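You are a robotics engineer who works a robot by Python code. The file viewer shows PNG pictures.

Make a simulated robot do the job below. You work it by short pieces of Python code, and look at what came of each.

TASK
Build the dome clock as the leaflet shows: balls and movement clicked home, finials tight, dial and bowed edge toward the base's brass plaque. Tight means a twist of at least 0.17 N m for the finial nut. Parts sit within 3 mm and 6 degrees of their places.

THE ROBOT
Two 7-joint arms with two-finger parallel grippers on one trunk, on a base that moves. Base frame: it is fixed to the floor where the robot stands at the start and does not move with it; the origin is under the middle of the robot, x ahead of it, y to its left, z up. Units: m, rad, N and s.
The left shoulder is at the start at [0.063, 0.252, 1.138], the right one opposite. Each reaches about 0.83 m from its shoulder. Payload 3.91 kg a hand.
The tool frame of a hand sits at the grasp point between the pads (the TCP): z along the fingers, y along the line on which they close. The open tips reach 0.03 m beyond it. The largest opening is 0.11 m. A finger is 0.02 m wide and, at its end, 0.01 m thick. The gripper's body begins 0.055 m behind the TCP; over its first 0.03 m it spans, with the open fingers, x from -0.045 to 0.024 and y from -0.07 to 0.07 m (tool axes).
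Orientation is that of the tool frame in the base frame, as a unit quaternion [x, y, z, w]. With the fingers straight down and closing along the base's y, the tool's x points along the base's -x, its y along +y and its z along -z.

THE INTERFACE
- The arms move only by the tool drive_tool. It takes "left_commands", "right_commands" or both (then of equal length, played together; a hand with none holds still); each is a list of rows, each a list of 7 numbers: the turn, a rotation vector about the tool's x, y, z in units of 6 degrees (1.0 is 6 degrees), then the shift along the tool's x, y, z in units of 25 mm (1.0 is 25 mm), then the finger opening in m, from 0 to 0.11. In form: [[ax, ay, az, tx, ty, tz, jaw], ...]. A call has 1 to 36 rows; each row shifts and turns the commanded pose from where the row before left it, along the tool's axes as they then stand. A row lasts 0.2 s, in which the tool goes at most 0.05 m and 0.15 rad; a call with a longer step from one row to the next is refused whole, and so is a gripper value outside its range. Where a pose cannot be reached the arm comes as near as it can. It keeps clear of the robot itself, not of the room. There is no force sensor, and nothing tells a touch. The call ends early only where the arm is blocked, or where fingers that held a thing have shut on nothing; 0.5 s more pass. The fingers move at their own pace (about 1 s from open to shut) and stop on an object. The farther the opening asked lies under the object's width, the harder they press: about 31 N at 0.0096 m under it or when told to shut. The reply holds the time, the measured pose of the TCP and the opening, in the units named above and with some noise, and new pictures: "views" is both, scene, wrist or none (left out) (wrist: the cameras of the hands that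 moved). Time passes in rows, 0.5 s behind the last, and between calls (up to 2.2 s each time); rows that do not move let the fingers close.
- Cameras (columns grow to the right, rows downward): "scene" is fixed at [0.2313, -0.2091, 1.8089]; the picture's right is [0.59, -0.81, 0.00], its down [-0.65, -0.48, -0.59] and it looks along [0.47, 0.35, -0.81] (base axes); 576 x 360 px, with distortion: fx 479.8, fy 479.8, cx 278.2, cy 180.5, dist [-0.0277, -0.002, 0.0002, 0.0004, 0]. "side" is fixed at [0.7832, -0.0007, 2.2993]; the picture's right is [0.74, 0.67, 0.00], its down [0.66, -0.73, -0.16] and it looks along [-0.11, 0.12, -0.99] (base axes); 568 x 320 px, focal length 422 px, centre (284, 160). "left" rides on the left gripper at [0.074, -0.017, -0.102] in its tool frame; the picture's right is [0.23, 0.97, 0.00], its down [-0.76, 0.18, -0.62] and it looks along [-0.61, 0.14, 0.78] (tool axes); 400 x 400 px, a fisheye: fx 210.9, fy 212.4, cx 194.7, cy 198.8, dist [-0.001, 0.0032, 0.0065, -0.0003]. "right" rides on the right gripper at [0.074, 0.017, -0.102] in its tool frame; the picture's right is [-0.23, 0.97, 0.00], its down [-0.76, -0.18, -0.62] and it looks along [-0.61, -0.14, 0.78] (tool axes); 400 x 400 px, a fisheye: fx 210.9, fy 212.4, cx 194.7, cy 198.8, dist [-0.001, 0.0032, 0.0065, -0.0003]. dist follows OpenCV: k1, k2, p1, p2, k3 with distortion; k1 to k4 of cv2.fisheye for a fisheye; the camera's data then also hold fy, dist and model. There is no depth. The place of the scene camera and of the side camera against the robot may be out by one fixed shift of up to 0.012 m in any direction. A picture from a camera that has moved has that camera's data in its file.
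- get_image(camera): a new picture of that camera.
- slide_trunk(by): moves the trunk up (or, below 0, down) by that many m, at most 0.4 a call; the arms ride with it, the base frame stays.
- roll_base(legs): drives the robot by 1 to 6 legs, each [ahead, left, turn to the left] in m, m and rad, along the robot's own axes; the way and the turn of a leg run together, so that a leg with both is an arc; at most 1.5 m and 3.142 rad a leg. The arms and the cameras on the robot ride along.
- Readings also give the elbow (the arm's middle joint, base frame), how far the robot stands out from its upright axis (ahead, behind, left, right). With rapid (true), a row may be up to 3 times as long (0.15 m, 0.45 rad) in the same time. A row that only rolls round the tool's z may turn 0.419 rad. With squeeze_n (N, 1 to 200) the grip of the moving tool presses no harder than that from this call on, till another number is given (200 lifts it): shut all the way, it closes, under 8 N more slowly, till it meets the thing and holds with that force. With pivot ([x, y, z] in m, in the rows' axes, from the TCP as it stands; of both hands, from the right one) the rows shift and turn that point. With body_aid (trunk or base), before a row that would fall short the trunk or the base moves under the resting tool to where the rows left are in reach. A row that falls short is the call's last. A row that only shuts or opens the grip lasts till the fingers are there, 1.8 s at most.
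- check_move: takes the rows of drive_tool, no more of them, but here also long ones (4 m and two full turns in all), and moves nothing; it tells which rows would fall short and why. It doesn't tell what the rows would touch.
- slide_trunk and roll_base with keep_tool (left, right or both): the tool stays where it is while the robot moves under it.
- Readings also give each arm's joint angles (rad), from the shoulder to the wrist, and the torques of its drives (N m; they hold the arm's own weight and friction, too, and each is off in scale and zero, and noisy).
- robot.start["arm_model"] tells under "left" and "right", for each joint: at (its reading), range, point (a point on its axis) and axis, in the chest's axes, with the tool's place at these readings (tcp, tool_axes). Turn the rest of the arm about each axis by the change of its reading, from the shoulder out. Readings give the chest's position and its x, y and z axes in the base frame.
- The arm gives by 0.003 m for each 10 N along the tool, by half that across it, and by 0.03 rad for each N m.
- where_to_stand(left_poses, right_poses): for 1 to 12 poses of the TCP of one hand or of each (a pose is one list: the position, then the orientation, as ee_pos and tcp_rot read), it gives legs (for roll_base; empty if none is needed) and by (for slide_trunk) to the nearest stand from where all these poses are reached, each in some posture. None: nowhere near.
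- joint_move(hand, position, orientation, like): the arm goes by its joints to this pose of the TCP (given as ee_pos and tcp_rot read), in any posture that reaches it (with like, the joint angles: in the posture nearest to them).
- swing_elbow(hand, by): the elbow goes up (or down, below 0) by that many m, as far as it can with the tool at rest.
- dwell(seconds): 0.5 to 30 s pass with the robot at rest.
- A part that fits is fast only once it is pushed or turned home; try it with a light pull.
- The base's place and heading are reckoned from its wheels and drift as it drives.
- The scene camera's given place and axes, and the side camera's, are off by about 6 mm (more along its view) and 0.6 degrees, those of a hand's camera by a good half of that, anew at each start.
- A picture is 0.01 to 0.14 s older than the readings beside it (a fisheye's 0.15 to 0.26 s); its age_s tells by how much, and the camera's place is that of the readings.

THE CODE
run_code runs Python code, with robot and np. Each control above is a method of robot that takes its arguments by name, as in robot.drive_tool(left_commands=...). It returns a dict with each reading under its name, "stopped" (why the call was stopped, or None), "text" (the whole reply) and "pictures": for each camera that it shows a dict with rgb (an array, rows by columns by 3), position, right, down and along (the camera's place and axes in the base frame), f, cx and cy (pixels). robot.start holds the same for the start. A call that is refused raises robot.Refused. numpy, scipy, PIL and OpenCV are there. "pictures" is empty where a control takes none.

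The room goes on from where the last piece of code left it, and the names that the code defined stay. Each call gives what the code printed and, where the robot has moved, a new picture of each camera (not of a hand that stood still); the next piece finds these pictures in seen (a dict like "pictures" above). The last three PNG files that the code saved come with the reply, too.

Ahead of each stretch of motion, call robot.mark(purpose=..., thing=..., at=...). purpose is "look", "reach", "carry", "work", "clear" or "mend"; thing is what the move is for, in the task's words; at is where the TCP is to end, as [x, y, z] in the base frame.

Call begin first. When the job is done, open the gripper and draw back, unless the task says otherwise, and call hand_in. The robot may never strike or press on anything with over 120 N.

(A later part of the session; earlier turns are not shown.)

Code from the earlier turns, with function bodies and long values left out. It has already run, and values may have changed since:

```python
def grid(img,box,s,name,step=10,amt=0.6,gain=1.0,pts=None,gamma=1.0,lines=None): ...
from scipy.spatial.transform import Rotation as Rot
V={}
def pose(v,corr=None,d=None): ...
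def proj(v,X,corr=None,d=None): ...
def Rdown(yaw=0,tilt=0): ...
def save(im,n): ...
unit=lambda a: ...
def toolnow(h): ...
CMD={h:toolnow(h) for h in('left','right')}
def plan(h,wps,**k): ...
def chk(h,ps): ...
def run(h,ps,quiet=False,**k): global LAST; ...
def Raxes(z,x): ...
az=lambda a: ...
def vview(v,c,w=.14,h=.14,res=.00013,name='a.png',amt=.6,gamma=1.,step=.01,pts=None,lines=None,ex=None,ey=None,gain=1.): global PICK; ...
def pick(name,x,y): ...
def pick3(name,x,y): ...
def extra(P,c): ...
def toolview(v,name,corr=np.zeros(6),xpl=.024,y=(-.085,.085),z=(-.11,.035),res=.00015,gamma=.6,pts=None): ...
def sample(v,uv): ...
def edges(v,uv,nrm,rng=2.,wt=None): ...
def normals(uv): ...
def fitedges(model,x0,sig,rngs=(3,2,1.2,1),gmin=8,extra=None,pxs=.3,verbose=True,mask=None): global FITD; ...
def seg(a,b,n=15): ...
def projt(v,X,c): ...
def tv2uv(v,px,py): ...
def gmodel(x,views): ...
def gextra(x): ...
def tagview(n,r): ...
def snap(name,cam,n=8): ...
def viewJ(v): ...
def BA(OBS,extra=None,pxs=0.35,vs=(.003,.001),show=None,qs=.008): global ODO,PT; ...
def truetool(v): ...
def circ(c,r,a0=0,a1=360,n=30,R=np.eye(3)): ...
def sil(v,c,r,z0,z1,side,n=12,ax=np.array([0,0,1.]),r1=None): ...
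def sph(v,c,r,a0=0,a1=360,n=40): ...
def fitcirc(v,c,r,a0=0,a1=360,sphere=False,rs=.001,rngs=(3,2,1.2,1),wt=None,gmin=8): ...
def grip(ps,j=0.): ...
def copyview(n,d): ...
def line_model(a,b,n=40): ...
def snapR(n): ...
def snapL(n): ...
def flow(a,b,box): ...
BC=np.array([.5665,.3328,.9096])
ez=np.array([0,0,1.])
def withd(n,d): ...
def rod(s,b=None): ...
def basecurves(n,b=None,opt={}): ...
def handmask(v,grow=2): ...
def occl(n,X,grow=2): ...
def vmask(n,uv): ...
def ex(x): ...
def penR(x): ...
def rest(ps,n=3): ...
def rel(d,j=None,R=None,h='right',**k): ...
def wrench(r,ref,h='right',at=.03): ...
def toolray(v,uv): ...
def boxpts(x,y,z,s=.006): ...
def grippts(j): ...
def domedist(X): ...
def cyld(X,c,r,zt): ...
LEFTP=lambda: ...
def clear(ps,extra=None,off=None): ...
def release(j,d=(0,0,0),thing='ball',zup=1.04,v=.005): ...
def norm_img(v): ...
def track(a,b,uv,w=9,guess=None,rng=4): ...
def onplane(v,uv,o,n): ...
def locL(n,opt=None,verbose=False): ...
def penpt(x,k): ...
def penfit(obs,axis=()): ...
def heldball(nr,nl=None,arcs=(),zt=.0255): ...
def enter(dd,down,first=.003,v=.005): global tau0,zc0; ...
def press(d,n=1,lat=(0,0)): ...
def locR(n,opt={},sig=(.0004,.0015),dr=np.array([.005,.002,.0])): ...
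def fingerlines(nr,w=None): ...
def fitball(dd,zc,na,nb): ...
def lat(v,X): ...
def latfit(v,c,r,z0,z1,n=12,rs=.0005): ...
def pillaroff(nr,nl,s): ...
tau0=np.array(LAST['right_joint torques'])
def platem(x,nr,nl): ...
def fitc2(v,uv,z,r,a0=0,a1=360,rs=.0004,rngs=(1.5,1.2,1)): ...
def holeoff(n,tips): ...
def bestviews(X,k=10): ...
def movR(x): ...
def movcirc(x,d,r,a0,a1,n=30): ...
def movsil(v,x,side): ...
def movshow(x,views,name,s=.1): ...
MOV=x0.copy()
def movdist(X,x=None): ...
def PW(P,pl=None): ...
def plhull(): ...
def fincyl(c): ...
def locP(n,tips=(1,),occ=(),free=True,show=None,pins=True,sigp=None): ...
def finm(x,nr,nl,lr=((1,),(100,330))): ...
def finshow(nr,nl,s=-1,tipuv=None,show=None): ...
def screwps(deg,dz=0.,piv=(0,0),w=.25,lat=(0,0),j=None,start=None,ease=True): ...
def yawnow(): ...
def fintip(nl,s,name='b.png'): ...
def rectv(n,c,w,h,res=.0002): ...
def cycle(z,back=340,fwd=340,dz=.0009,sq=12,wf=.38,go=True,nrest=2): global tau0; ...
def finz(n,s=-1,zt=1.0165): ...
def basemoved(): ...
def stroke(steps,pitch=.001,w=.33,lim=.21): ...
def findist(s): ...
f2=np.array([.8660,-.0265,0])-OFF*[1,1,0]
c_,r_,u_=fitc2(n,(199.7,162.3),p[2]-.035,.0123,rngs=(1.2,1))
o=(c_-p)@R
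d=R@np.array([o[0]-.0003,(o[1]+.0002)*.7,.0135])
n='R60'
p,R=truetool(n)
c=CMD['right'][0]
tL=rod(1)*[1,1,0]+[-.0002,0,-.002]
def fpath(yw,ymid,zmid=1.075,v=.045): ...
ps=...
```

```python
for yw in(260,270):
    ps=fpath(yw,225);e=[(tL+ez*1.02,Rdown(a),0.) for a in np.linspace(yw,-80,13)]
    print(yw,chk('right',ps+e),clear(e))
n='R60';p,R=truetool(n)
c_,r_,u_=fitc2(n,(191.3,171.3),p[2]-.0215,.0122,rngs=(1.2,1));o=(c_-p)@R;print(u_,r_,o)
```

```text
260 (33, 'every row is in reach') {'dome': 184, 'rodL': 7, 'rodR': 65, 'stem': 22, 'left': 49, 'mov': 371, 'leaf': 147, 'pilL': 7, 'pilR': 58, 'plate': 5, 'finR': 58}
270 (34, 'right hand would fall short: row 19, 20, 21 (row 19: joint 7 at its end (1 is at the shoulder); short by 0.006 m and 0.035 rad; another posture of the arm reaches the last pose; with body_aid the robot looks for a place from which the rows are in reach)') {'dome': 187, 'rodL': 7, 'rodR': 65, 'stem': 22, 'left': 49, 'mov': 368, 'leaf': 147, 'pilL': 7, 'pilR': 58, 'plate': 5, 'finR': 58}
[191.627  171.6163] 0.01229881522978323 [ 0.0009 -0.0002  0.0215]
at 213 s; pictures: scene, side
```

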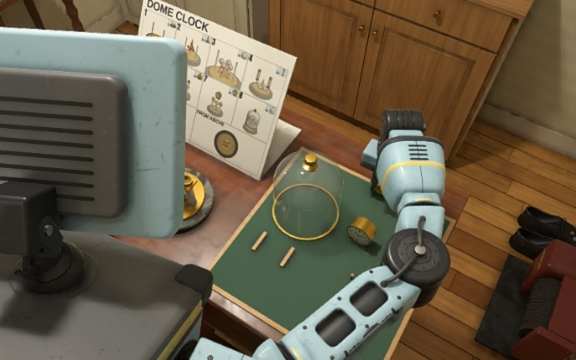

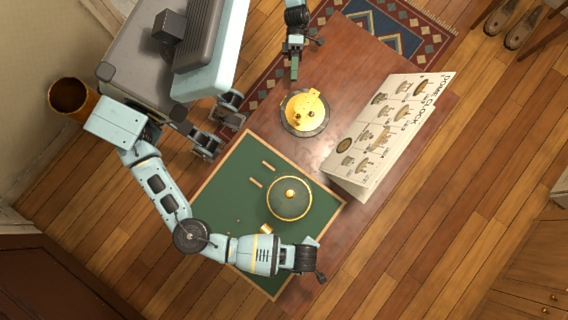

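```python
FT=np.array([.0009,-.0002,.0328])
ps=fpath(258,225)
robot.mark(purpose="carry",thing="finial",at=list(tL+ez*1.024))
r=run('right',rest(ps,2))
snapR('R61');snapL('L61');locL('L61')
grid(V['R61']['f32'],(80,40,320,260),5,'a.png',step=20,gamma=.8)
vview('L61',rod(1)*[1,1,0]+[0,0,1.005],.08,.07,.00008,'b.png',step=.005,gamma=.7)
```

```text
right t 217.8 stop None tcp [0.5581 0.3795 1.0369] err mm [-0.  -0.4  1.9] rot err [-1.5  4.3  5.2] read-cam [ 2.   0.7 -0.7] jaw 0.0231
   q [2.211, -0.175, -1.513, 1.234, 1.731, -1.653, -2.829] tau [16.53, 3.05, 7.04, -0.14, 0.05, 0.12, 0.07] elbow [0.5619, 0.0723, 1.194] chest [0.1964, 0.1469, 1.1475]
L61 dev [-0.5 -1.3  0.1  0.5  0.1 -0.1] n 9 rms 1.06
at 218 s; pictures: scene, right, side, a.png, b.png
```

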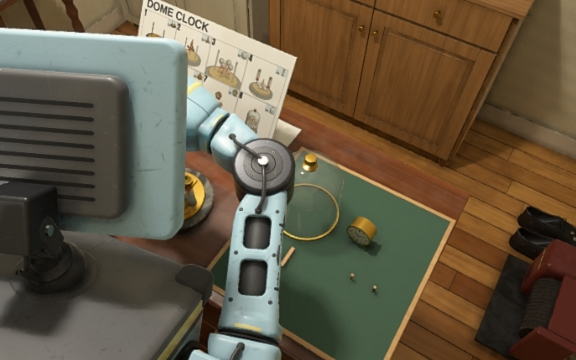

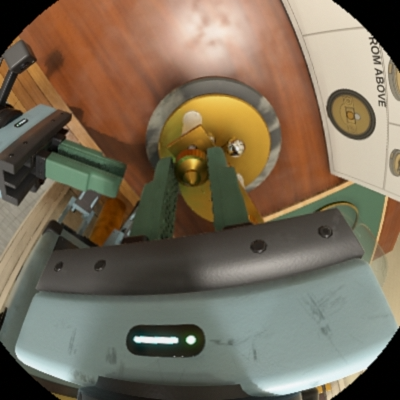

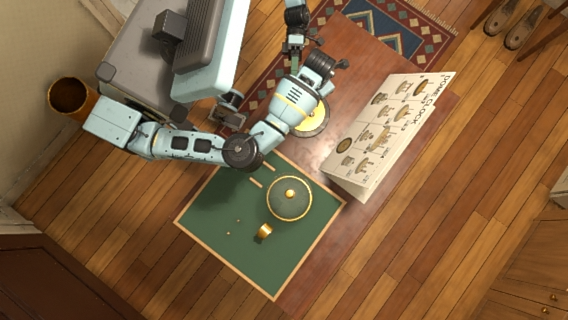

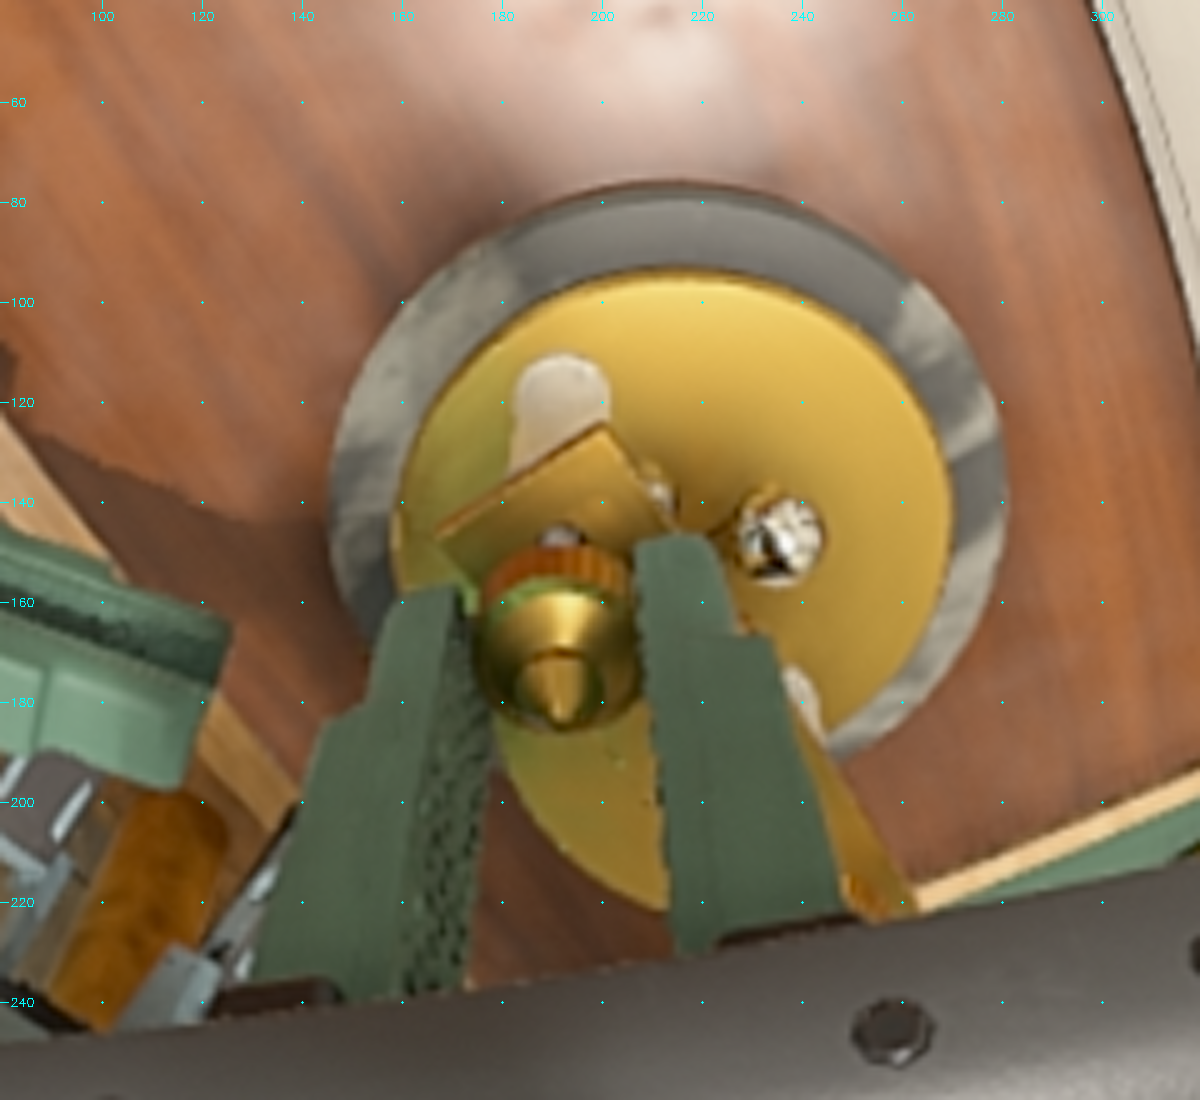

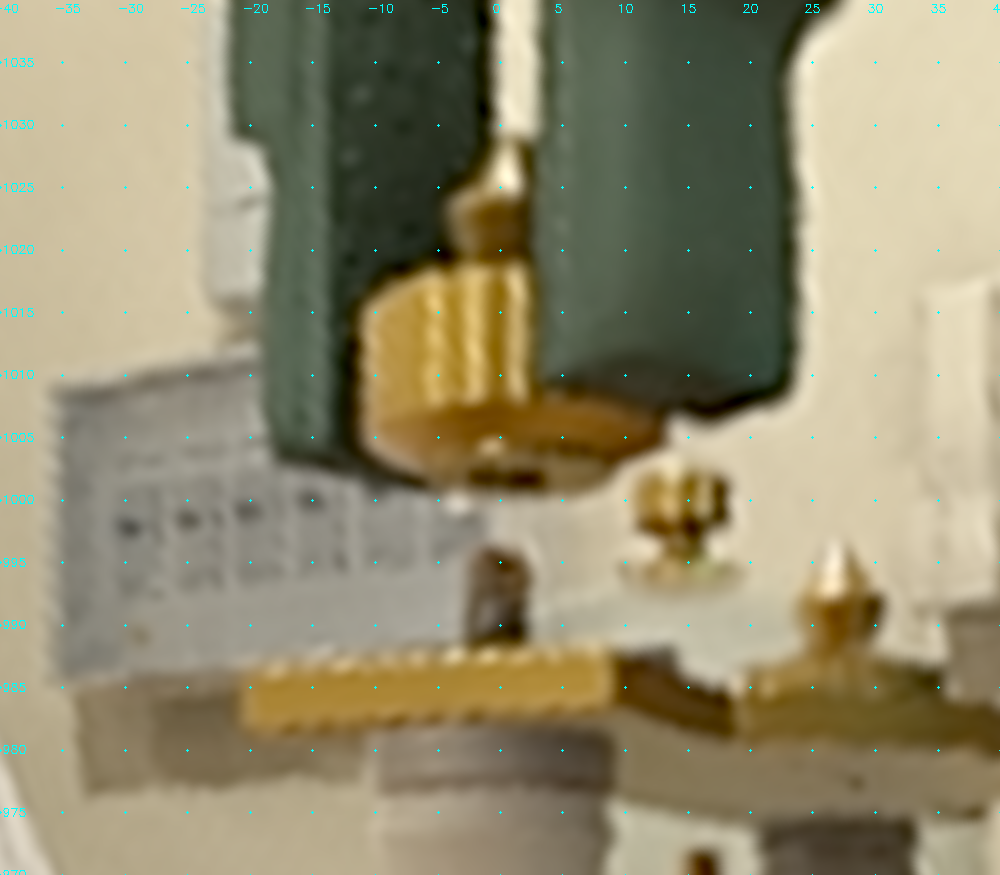

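```python
n='R61';p,R=truetool(n)
locP(n,tips=(),occ=[fincyl(p+R@FT)],show=(130,60,300,230),free=False,pins=False)
p,R=truetool(n);cc=p+R@FT;o=(cc-rod(1))*[1,1,0];exL=np.cross(unit((rod(1)-pose(V['L61'])[1])*[1,1,0]),ez);print(cc,o*1000,o@exL*1000,exL)
h,rh,uh=fitc2(n,proj(n,rod(1)*[1,1,0]+ez*.9855),.9855,.0038,a0=20,a1=160,rs=.0001);print('hole',(h-rod(1))*1000,rh)
```

```text
edge res -0.02/0.51(25) - -0.06/0.15(2) 0.53/0.59(6) - 0.14/0.41(67) -0.13/0.54(56)
R61 dev [-0.1  0.   0.   1.4  1.6  3.9] true tcp [0.5573 0.3758 1.037 ] (np.float64(-101.42), array([ 0.0039,  0.0064, -1.    ])) true-cmd [-0.8 -4.1  2. ] true-cam [-0.8 -3.7  0.1]
   plate [  0.39  -0.36   5.91  15.79  60.54 985.32 991.5   11.95   2.     2.1 ]
[0.5574 0.377  1.0042] [-0.8807 -2.9408  0.    ] 2.4201372804769603 [-0.8155 -0.5787  0.    ]
hole [ 0.6228 -1.4239 75.9   ] 0.0039405291506559
at 218 s; pictures: a.png
```

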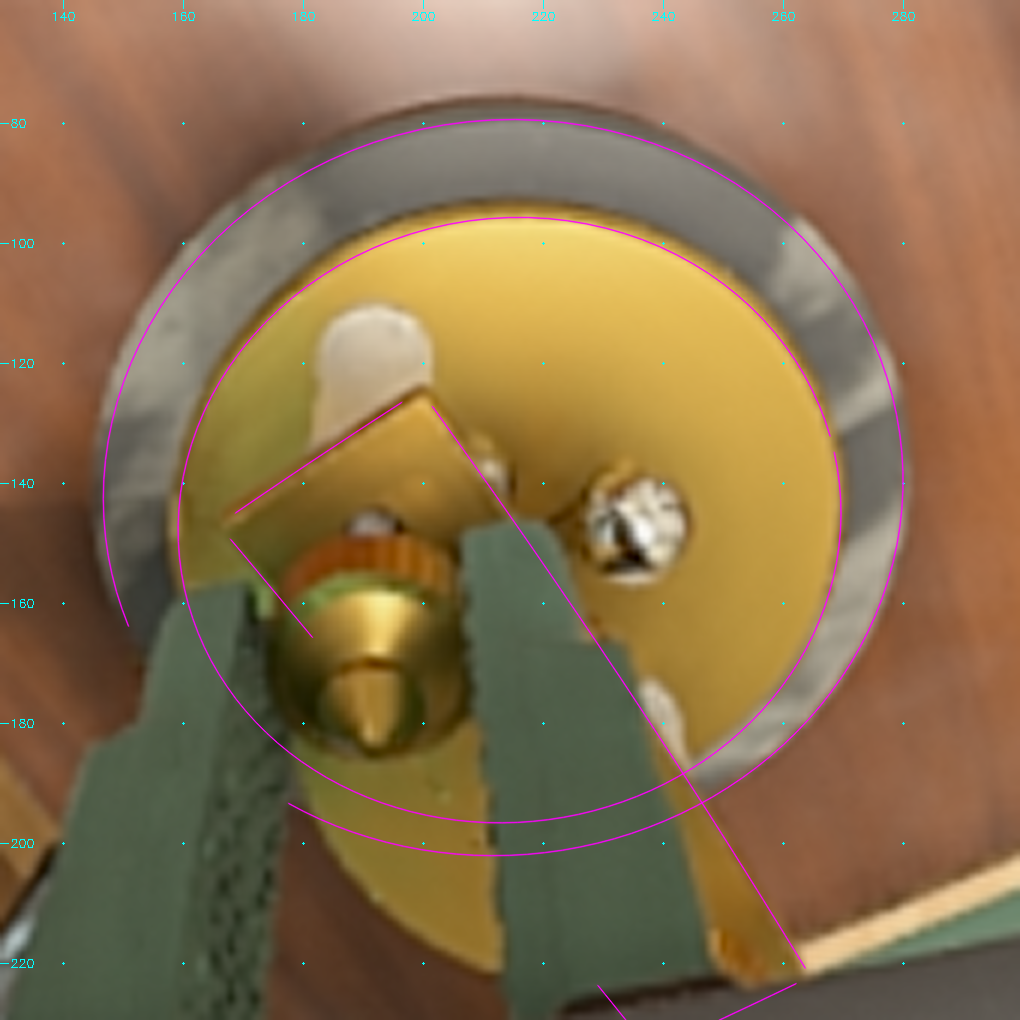

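```python
F,dz=enter([.0006,.0009],.0162,first=.003)
snapR('R62');snapL('L62');locL('L62')
grid(V['R62']['f32'],(130,80,260,210),8,'a.png',step=20,gamma=.8)
vview('L62',rod(1)*[1,1,0]+[0,0,1.0],.08,.06,.00008,'b.png',step=.005,gamma=.7)
```

```text
right t 219.2 stop None tcp [0.5578 0.381  1.024 ] err mm [-0.9  0.2  5.2] rot err [0.3 3.4 3.8] read-cam [ 0.6  1.6 -0.5] jaw 0.0229
   q [2.19, -0.178, -1.525, 1.234, 1.71, -1.637, -2.829] tau [12.02, 2.95, 4.95, 1.16, 0.06, 0.37, 0.12] elbow [0.5622, 0.0744, 1.1902] chest [0.196, 0.1466, 1.1476]
F [ 0.4 -1.1  8.9] went 0.012961447810705184
L62 dev [-1.  -1.3  0.4  0.6  0.1  0. ] n 9 rms 0.82
at 219 s; pictures: scene, right, side, a.png, b.png
```

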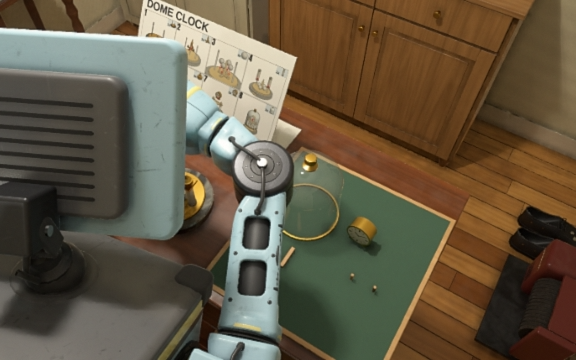

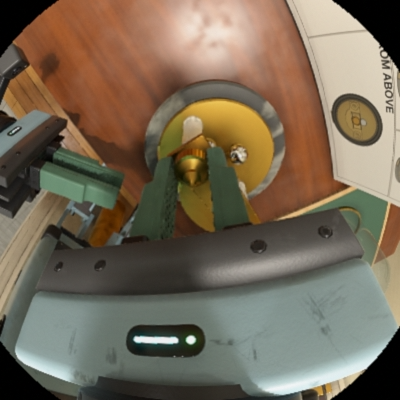

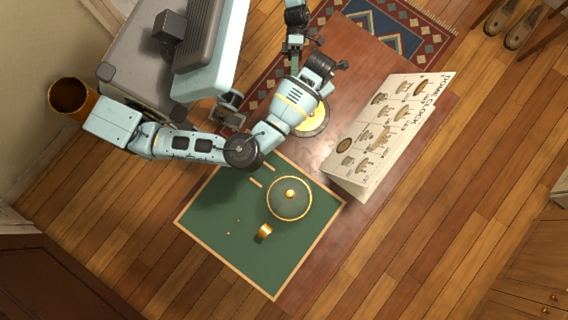

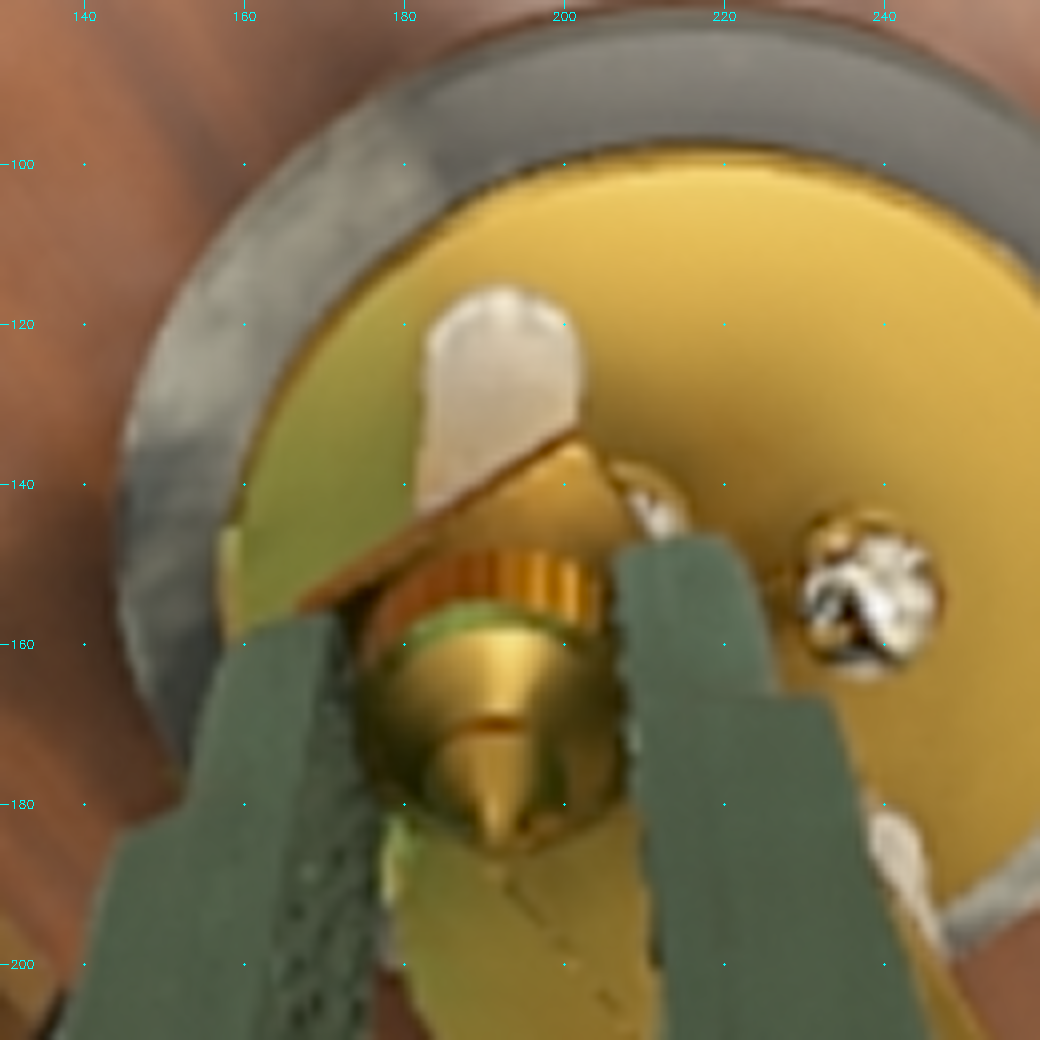

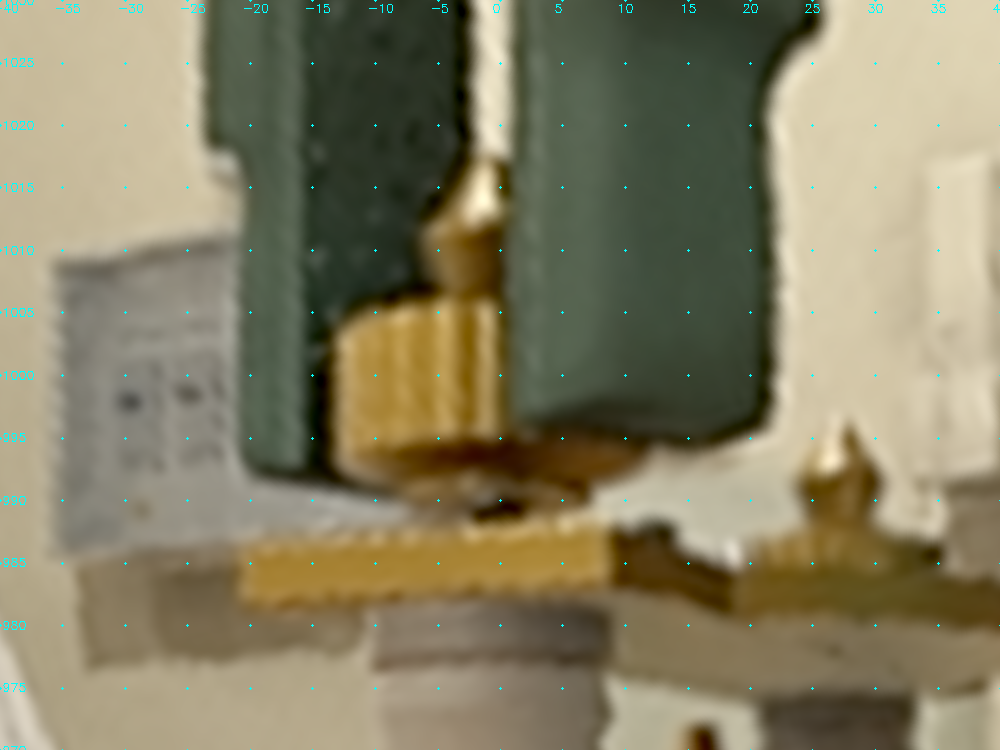

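```python
robot.mark(purpose="work",thing="finial",at=list(CMD['right'][0]))
ps=screwps(338,0,(.0005,-.0002),lat=(-.0005,-.0004),w=.33)
r=run('right',rest(ps,2));print(wrench(r,tau0))
snapR('R63');snapL('L63');locL('L63');finz('L63',1,1.017)
vview('L63',rod(1)*[1,1,0]+[0,0,1.0],.08,.06,.00008,'b.png',step=.005,gamma=.7);print(CMD['right'][0])
```

```text
right t 223.5 stop None tcp [0.5583 0.3803 1.024 ] err mm [-0.1 -0.2  5.2] rot err [ 4.8 -1.7 13.5] read-cam [ 0.   0.8 -1.1] jaw 0.0225
   q [2.377, -0.188, -1.77, 1.244, 1.976, -1.438, 3.014] tau [14.62, 5.14, 5.59, -0.73, 0.08, 0.35, 0.14] elbow [0.5486, 0.0748, 1.2416] chest [0.196, 0.1467, 1.1478]
[-0.3 -0.8  3.7]
L63 dev [-0.3 -1.6 -0.1  0.5  0.2  0.1] n 9 rms 1.07
L63 [1016.5 1015.9 1014.9 1014.3 1013.9] pillar 982.18 rel 32.92
[0.5584 0.3805 1.0188]
at 224 s; pictures: scene, right, side, b.png
```

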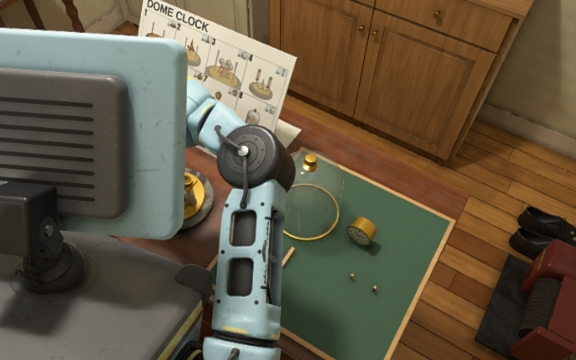

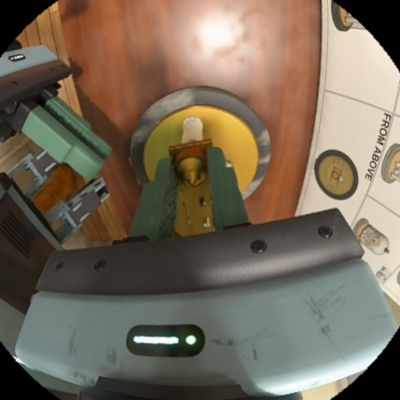

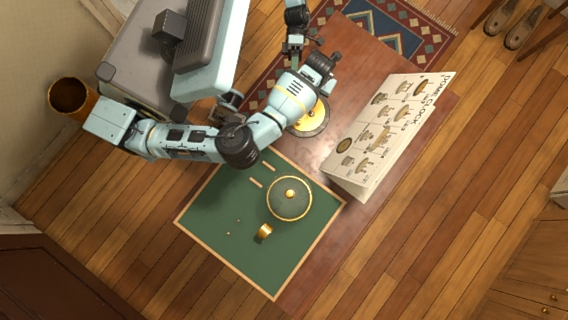

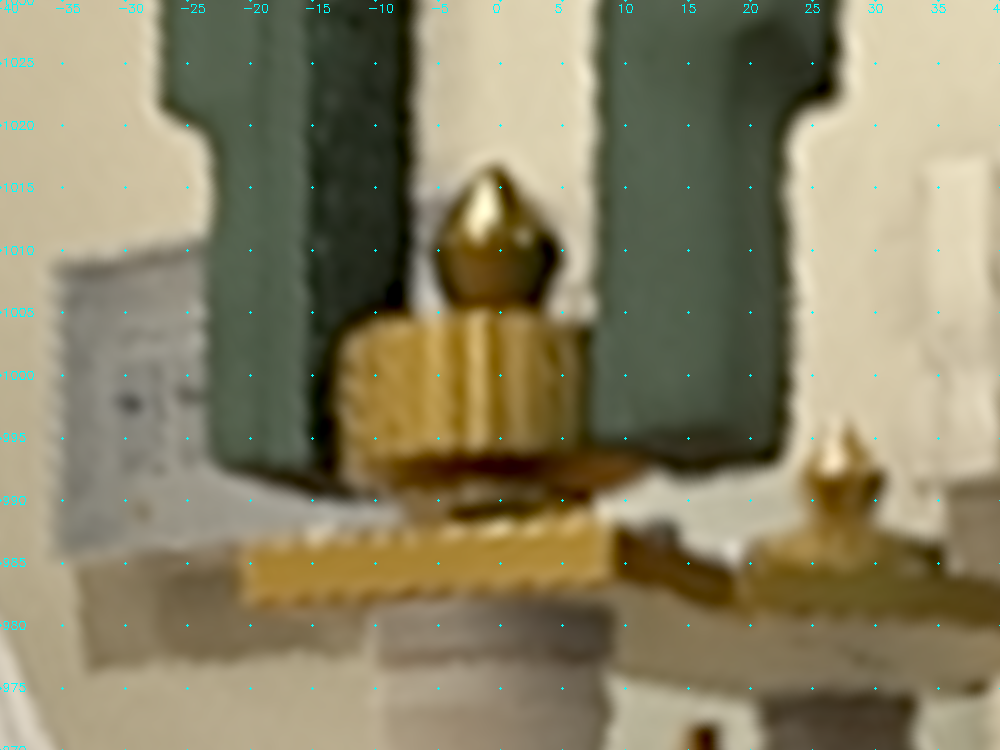

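```python
AX=np.array([.5582,.3807,0])
r=cycle(1.0220,back=338,fwd=336,dz=.00093,sq=10,nrest=1)
snapL('L64');locL('L64');finz('L64',1,1.016)
if not r['stopped'] and r['right_joint torques'][6]<.25 and max(map(abs,basemoved()))<1.2:
    r=cycle(1.0211,back=336,fwd=336,dz=.00093,sq=10,nrest=1)
snapR('R65');snapL('L65');locL('L65');finz('L65',1,1.015)
vview('L65',rod(1)*[1,1,0]+[0,0,1.0],.08,.06,.00008,'b.png',step=.005,gamma=.7);print(basemoved())
```

```text
right t 228.6 stop None tcp [0.5582 0.3812 1.0214] err mm [ 0.   0.5 -0.6] rot err [-2.   3.5 10. ] read-cam [-0.7  1.   0.6] jaw 0.0248
   q [2.152, -0.182, -1.482, 1.236, 1.658, -1.676, -2.829] tau [16.42, 2.56, 7.31, 0.68, -0.05, 0.17, 0.14] elbow [0.5594, 0.0752, 1.1781] chest [0.1964, 0.1469, 1.1472]
right t 232.4 stop None tcp [0.5581 0.3804 1.0201] err mm [-0.1 -0.3 -1. ] rot err [1.8 1.3 8. ] read-cam [0.8 1.  0.4] jaw 0.0244
   q [2.367, -0.188, -1.763, 1.244, 1.963, -1.443, 2.985] tau [15.57, 4.69, 5.59, -0.86, 0.17, 0.23, 0.11] elbow [0.553, 0.0751, 1.2363] chest [0.1962, 0.1468, 1.1473]
L64 dev [ 0.  -0.8 -0.3  0.5  0.1  0.1] n 9 rms 0.99
L64 [1015.6 1015.1 1014.5 1014.1 1013.5] pillar 982.12 rel 32.44
right t 237.3 stop None tcp [0.5575 0.3818 1.0194] err mm [-0.7  1.1 -1.7] rot err [ 1.7  2.5 14. ] read-cam [ 1.5 -0.1  1. ] jaw 0.0238
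   q [2.145, -0.18, -1.487, 1.239, 1.656, -1.667, -2.831] tau [16.64, 2.44, 7.04, 0.32, -0.09, 0.1, 0.11] elbow [0.565, 0.0768, 1.1777] chest [0.1961, 0.1467, 1.1485]
right t 241.1 stop None tcp [0.5573 0.3805 1.0185] err mm [-0.9 -0.2 -1.7] rot err [1.2 0.4 7.2] read-cam [ 0.6  1.4 -0.2] jaw 0.0236
   q [2.351, -0.188, -1.745, 1.243, 1.939, -1.459, 2.993] tau [15.17, 4.23, 5.86, -1.37, 0.09, 0.19, 0.12] elbow [0.5502, 0.0751, 1.2305] chest [0.1953, 0.1472, 1.1471]
L65 dev [-0.1 -1.2 -0.   0.5  0.1 -0. ] n 9 rms 1.01
L65 [1015.1 1014.8 1014.5 1014.1 1013.5] pillar 982.0 rel 32.4
[np.float64(0.3), np.float64(-0.1)]
at 241 s; pictures: scene, right, side, b.png
```

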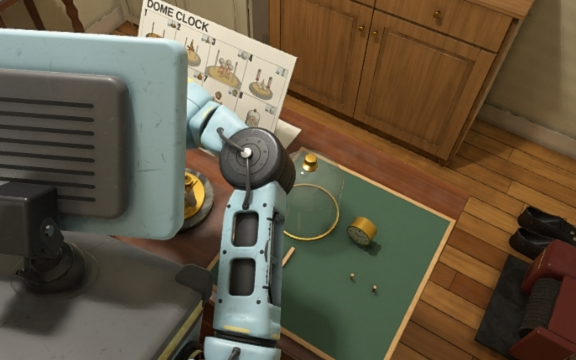

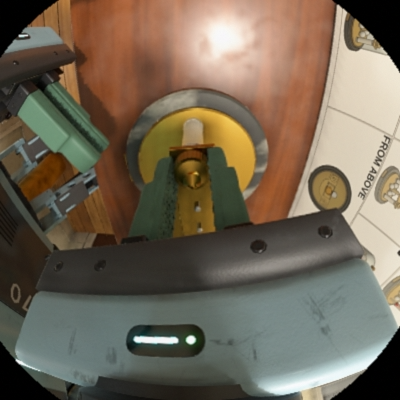

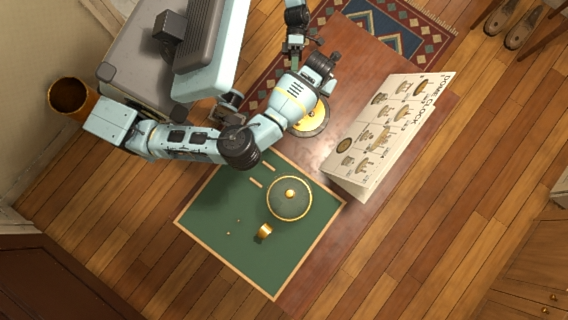

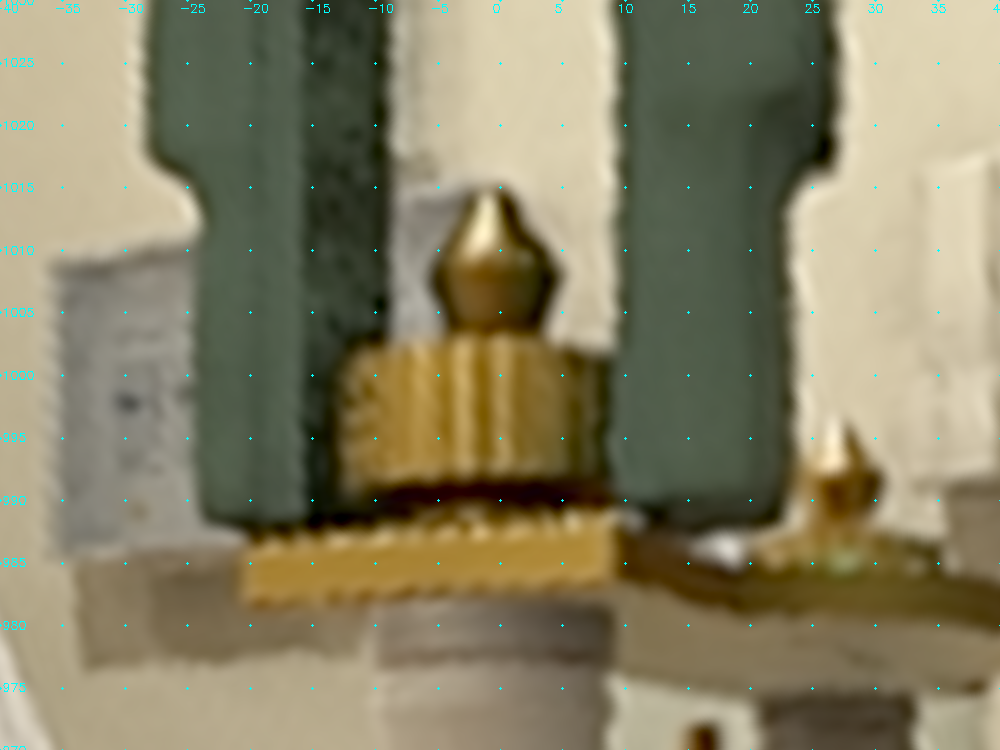

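```python
r=cycle(1.0215,back=336,fwd=0,sq=9)
r=stroke([220,116])
snapR('R66');snapL('L66');locL('L66')
def ringz(n):
    im=rectv(n,rod(1)*[1,1,0]+ez*.992,.008,.008,.0001)[:,:,:2].mean((1,2));g=-np.diff(im);i=np.arange(len(g))+.5;w=np.maximum(g-g.max()*.5,0);return round(996-(w@i/w.sum())*.1,2)
print([ringz(n) for n in('L63','L64','L65','L66')])
vview('L66',rod(1)*[1,1,0]+[0,0,1.0],.08,.06,.00008,'b.png',step=.005,gamma=.7)
```

```text
right t 246.1 stop None tcp [0.5582 0.3812 1.0205] err mm [-0.   0.5 -1. ] rot err [ 0.9  1.1 11.4] read-cam [ 0.6  1.5 -2.1] jaw 0.0245
   q [2.129, -0.18, -1.466, 1.241, 1.632, -1.682, -2.826] tau [16.63, 2.42, 7.5, 1.03, -0.13, 0.17, 0.05] elbow [0.5645, 0.0779, 1.1731] chest [0.1957, 0.1456, 1.1467]
yaw 38 q7 0.997 tau [16.43, 4.0, 7.04, -0.23, 0.05, 0.32, 0.13] jaw 0.024 err [ 0.4 -0.6 -2.4] base [np.float64(0.4), np.float64(-0.1)]
yaw -78 q7 2.993 tau [16.8, 4.78, 6.3, -1.4, -0.06, 0.32, 0.14] jaw 0.0245 err [ 0.1 -0.1 -1.8] base [np.float64(-0.1), np.float64(-0.5)]
L66 dev [-0.2 -1.3  0.2  0.6  0.3  0.1] n 9 rms 0.83
[np.float64(994.01), np.float64(992.93), np.float64(992.06), np.float64(990.98)]
at 251 s; pictures: scene, side, b.png
```

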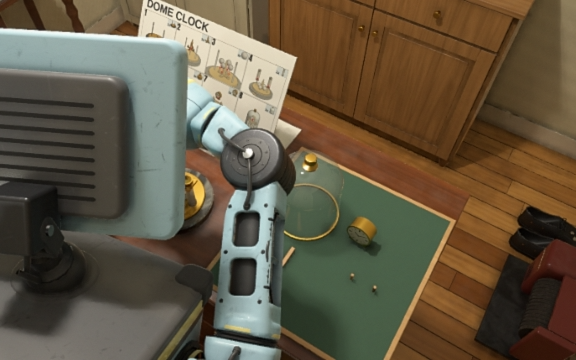

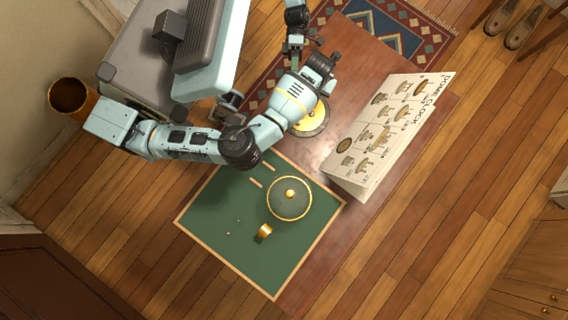

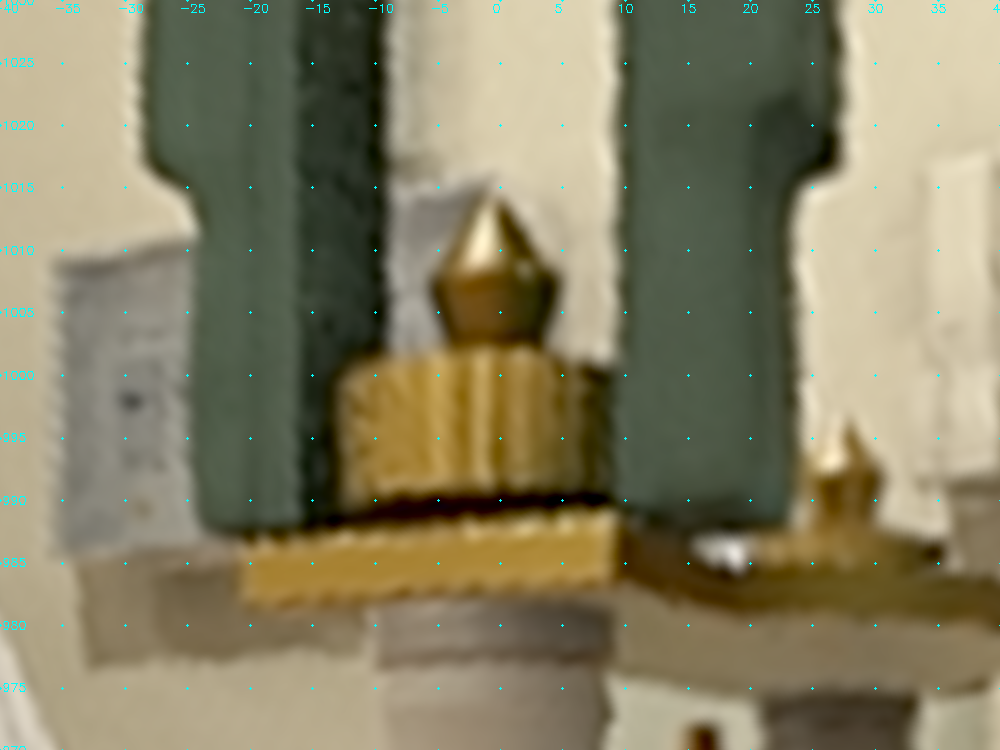

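```python
r=cycle(1.0218,back=270,fwd=0,sq=20)
r=stroke([20,25,25,25,25,25,30,30],lim=.215)
snapR('R67');snapL('L67');locL('L67');print(ringz('L67'))
vview('L67',rod(1)*[1,1,0]+[0,0,1.0],.08,.06,.00008,'b.png',step=.005,gamma=.7)
```

```text
right t 255.3 stop None tcp [0.5587 0.3816 1.0197] err mm [ 0.5  0.9 -2.1] rot err [-0.9  0.9 16.5] read-cam [ 0.2 -0.6 -0.1] jaw 0.0242
   q [2.159, -0.18, -1.499, 1.236, 1.672, -1.658, -1.684] tau [16.5, 3.46, 7.05, 0.85, -0.01, 0.35, 0.1] elbow [0.5654, 0.0726, 1.1814] chest [0.1964, 0.1466, 1.1461]
yaw 172 q7 -1.332 tau [16.78, 2.29, 6.96, 0.2, -0.03, 0.18, 0.2] jaw 0.0241 err [ 0.5 -1.8 -1.6] base [np.float64(0.3), np.float64(-0.1)]
yaw 147 q7 -0.894 tau [16.33, 2.09, 7.88, 0.49, 0.14, 0.72, 0.16] jaw 0.0241 err [ 0.1 -0.5 -1.7] base [np.float64(0.0), np.float64(-0.3)]
yaw 122 q7 -0.459 tau [16.32, 3.79, 7.01, -0.27, -0.07, -0.46, 0.09] jaw 0.0227 err [-0.9 -1.5 -3. ] base [np.float64(0.5), np.float64(0.0)]
yaw 97 q7 -0.028 tau [16.27, 3.94, 6.94, -0.55, 0.01, -0.4, 0.18] jaw 0.0227 err [-2.2  0.3 -2.5] base [np.float64(0.1), np.float64(-0.1)]
yaw 72 q7 0.403 tau [16.59, 3.88, 7.11, -0.04, 0.03, 0.07, 0.29] jaw 0.0228 err [-1.1  0.  -1.6] base [np.float64(0.6), np.float64(0.0)]
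halt
L67 dev [-0.6 -0.8 -0.2  0.3 -0.1 -0.5] n 9 rms 0.38
990.87
at 260 s; pictures: scene, right, side, b.png
```

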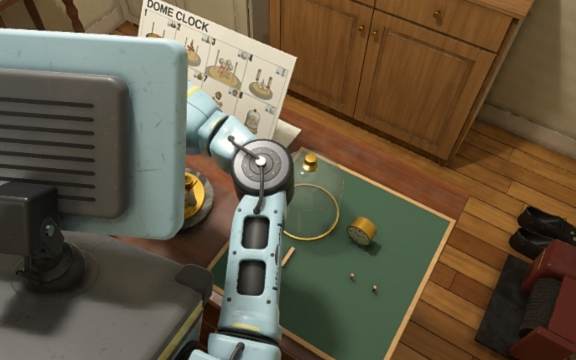

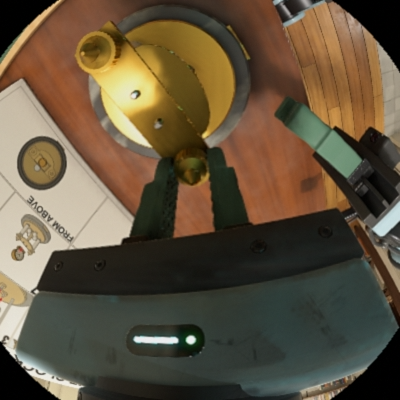

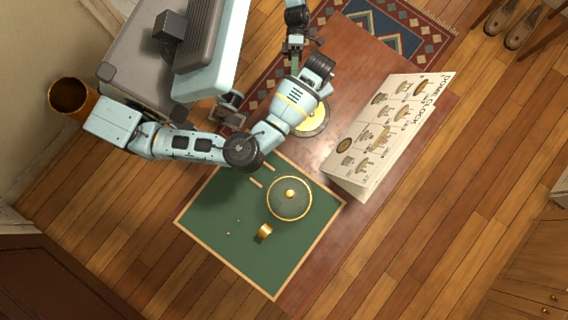

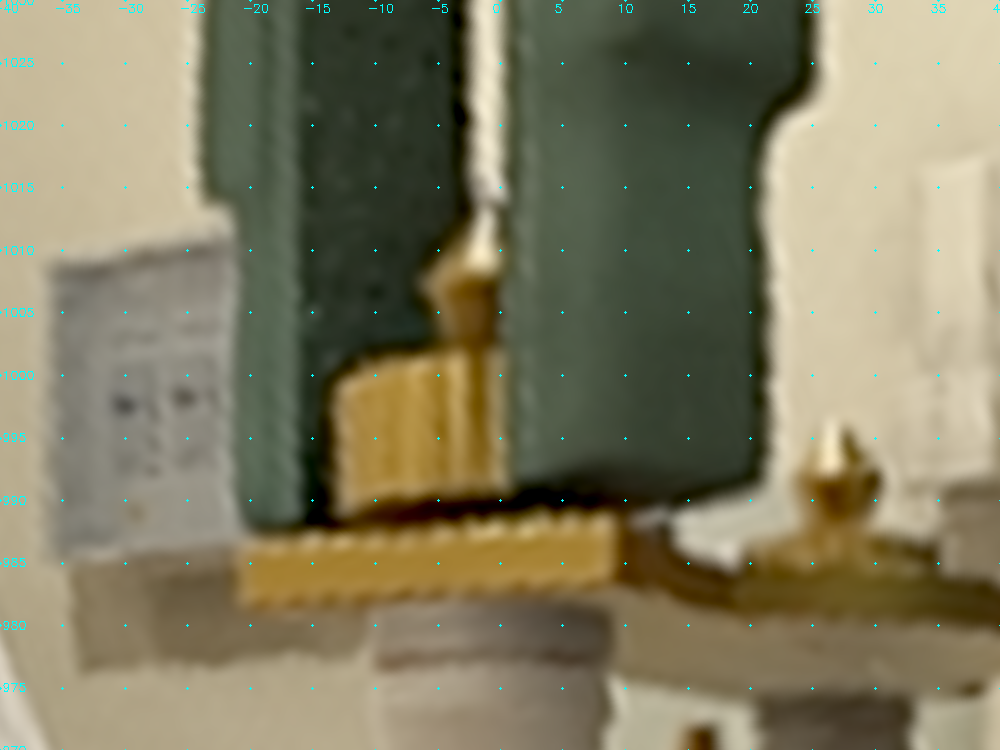

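```python
c,R=CMD['right']
r=run('right',[(c,R,0.)]*2+screwps(10,0,ease=False),squeeze_n=200);print(basemoved())
r=robot.dwell(seconds=.5);print(r['right_joint torques'],r['right_gripper_width'])
p,R=toolnow('right');print((Rot.from_matrix(R@CMD['right'][1].T).as_rotvec()*1000).round(1))
snapR('R68');snapL('L68');locL('L68');print(ringz('L68'))
vview('L68',rod(1)*[1,1,0]+[0,0,1.0],.08,.06,.00008,'b.png',step=.005,gamma=.7)
grid(V['R68']['f32'],(60,0,270,200),5,'a.png',step=20,gamma=.7)
```

```text
right t 260.6 stop None tcp [0.5596 0.3799 1.0195] err mm [ 1.4 -0.8 -2. ] rot err [ 2.6  0.7 20.2] read-cam [-1.5  3.  -0.8] jaw 0.0227
   q [2.231, -0.176, -1.587, 1.243, 1.768, -1.583, 0.571] tau [16.88, 4.26, 7.17, -0.38, 0.16, 0.16, 0.39] elbow [0.5626, 0.0728, 1.2009] chest [0.1963, 0.147, 1.1453]
[np.float64(0.4), np.float64(-0.1)]
[16.27, 3.81, 7.26, -0.31, 0.29, 0.13, 0.19] 0.0227
[ 2.9  2.1 20.2]
L68 dev [-0.9 -1.  -0.1  0.4 -0.3 -0.2] n 9 rms 1.06
992.43
at 261 s; pictures: scene, right, side, b.png, a.png
```

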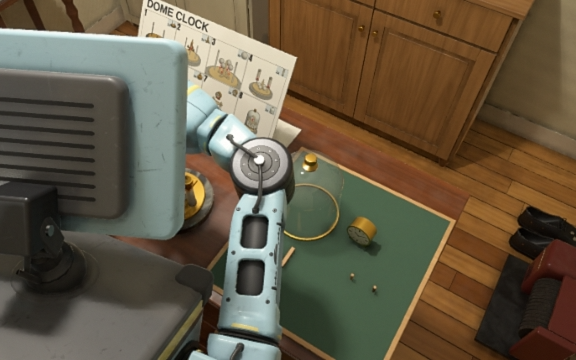

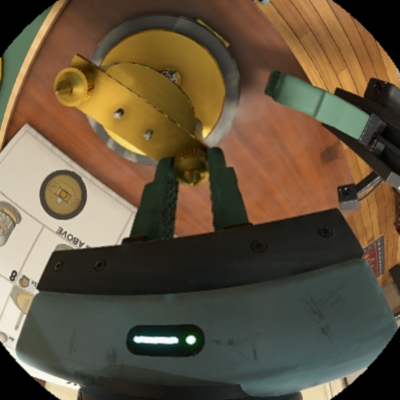

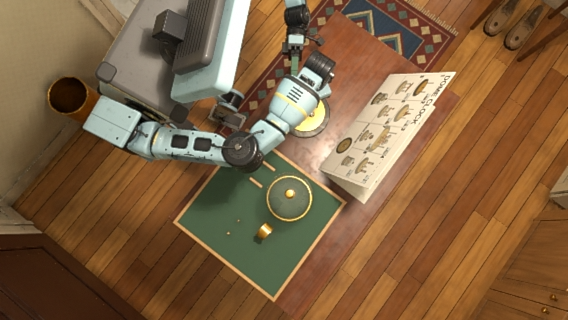

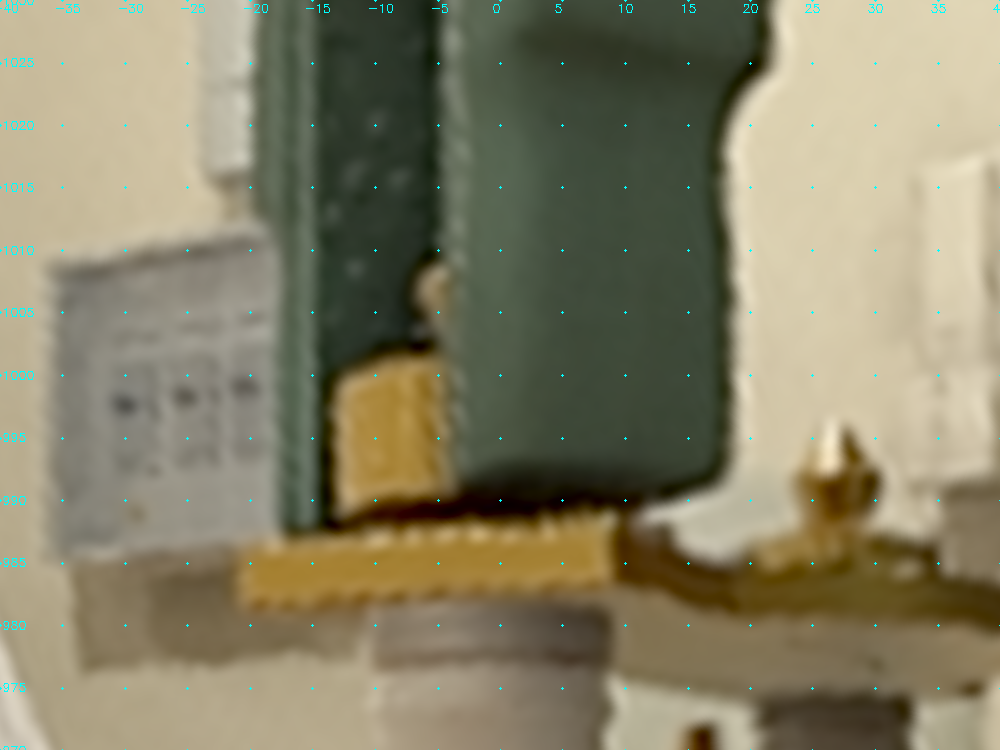

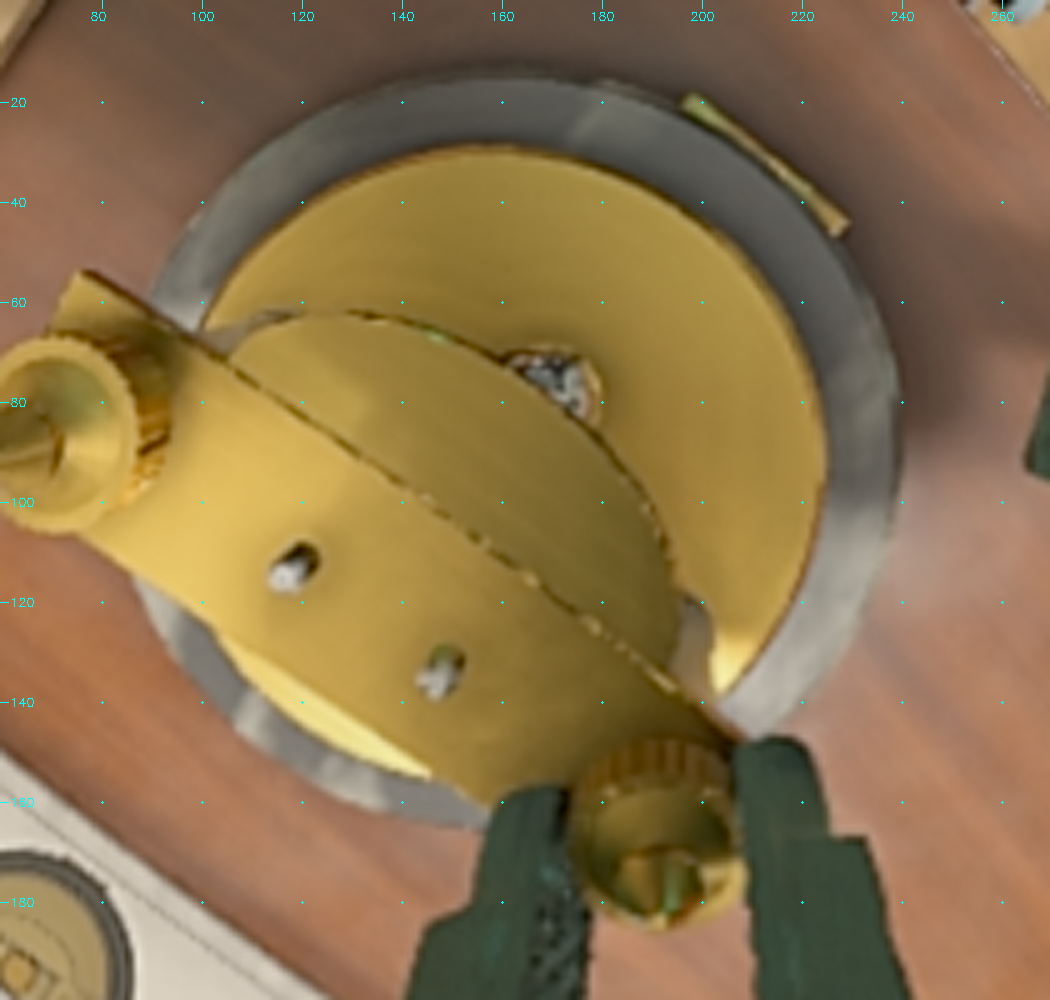

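```python
r=run('right',screwps(8,0,ease=False));print(basemoved())
snapR('R69');snapL('L69');locL('L69')
save(np.hstack([grid(V[n]['f32'],(165,135,220,195),7,None,gamma=.55) for n in('R67','R68','R69')]),'b.png')
# movement model from all views
def movm(x,spec):
    C=[]
    for n,arcs,sides in spec:
        for sg,a0,a1 in arcs: C.append((n,proj(n,movcirc(x,sg*x[5]/2,x[4],a0,a1,max(6,int((a1-a0)/6))))))
        for s in sides: C.append((n,proj(n,movsil(n,x,s))))
    return C
movshow(MOV,['S5','R45','R36','R46'],'a.png')
```

```text
right t 261.6 stop None tcp [0.5592 0.38   1.0195] err mm [ 1.  -0.7 -2. ] rot err [ 2.9  0.7 28.4] read-cam [-1.   2.9 -0.8] jaw 0.0225
   q [2.232, -0.176, -1.587, 1.243, 1.768, -1.581, 0.707] tau [16.69, 4.5, 6.89, -0.21, 0.14, 0.26, 0.59] elbow [0.5626, 0.0728, 1.2009] chest [0.1963, 0.147, 1.1453]
[np.float64(0.4), np.float64(-0.0)]
L69 dev [-0.8 -1.2 -0.2  0.4 -0.2 -0.2] n 9 rms 0.92
at 262 s; pictures: scene, right, side, b.png, a.png
```

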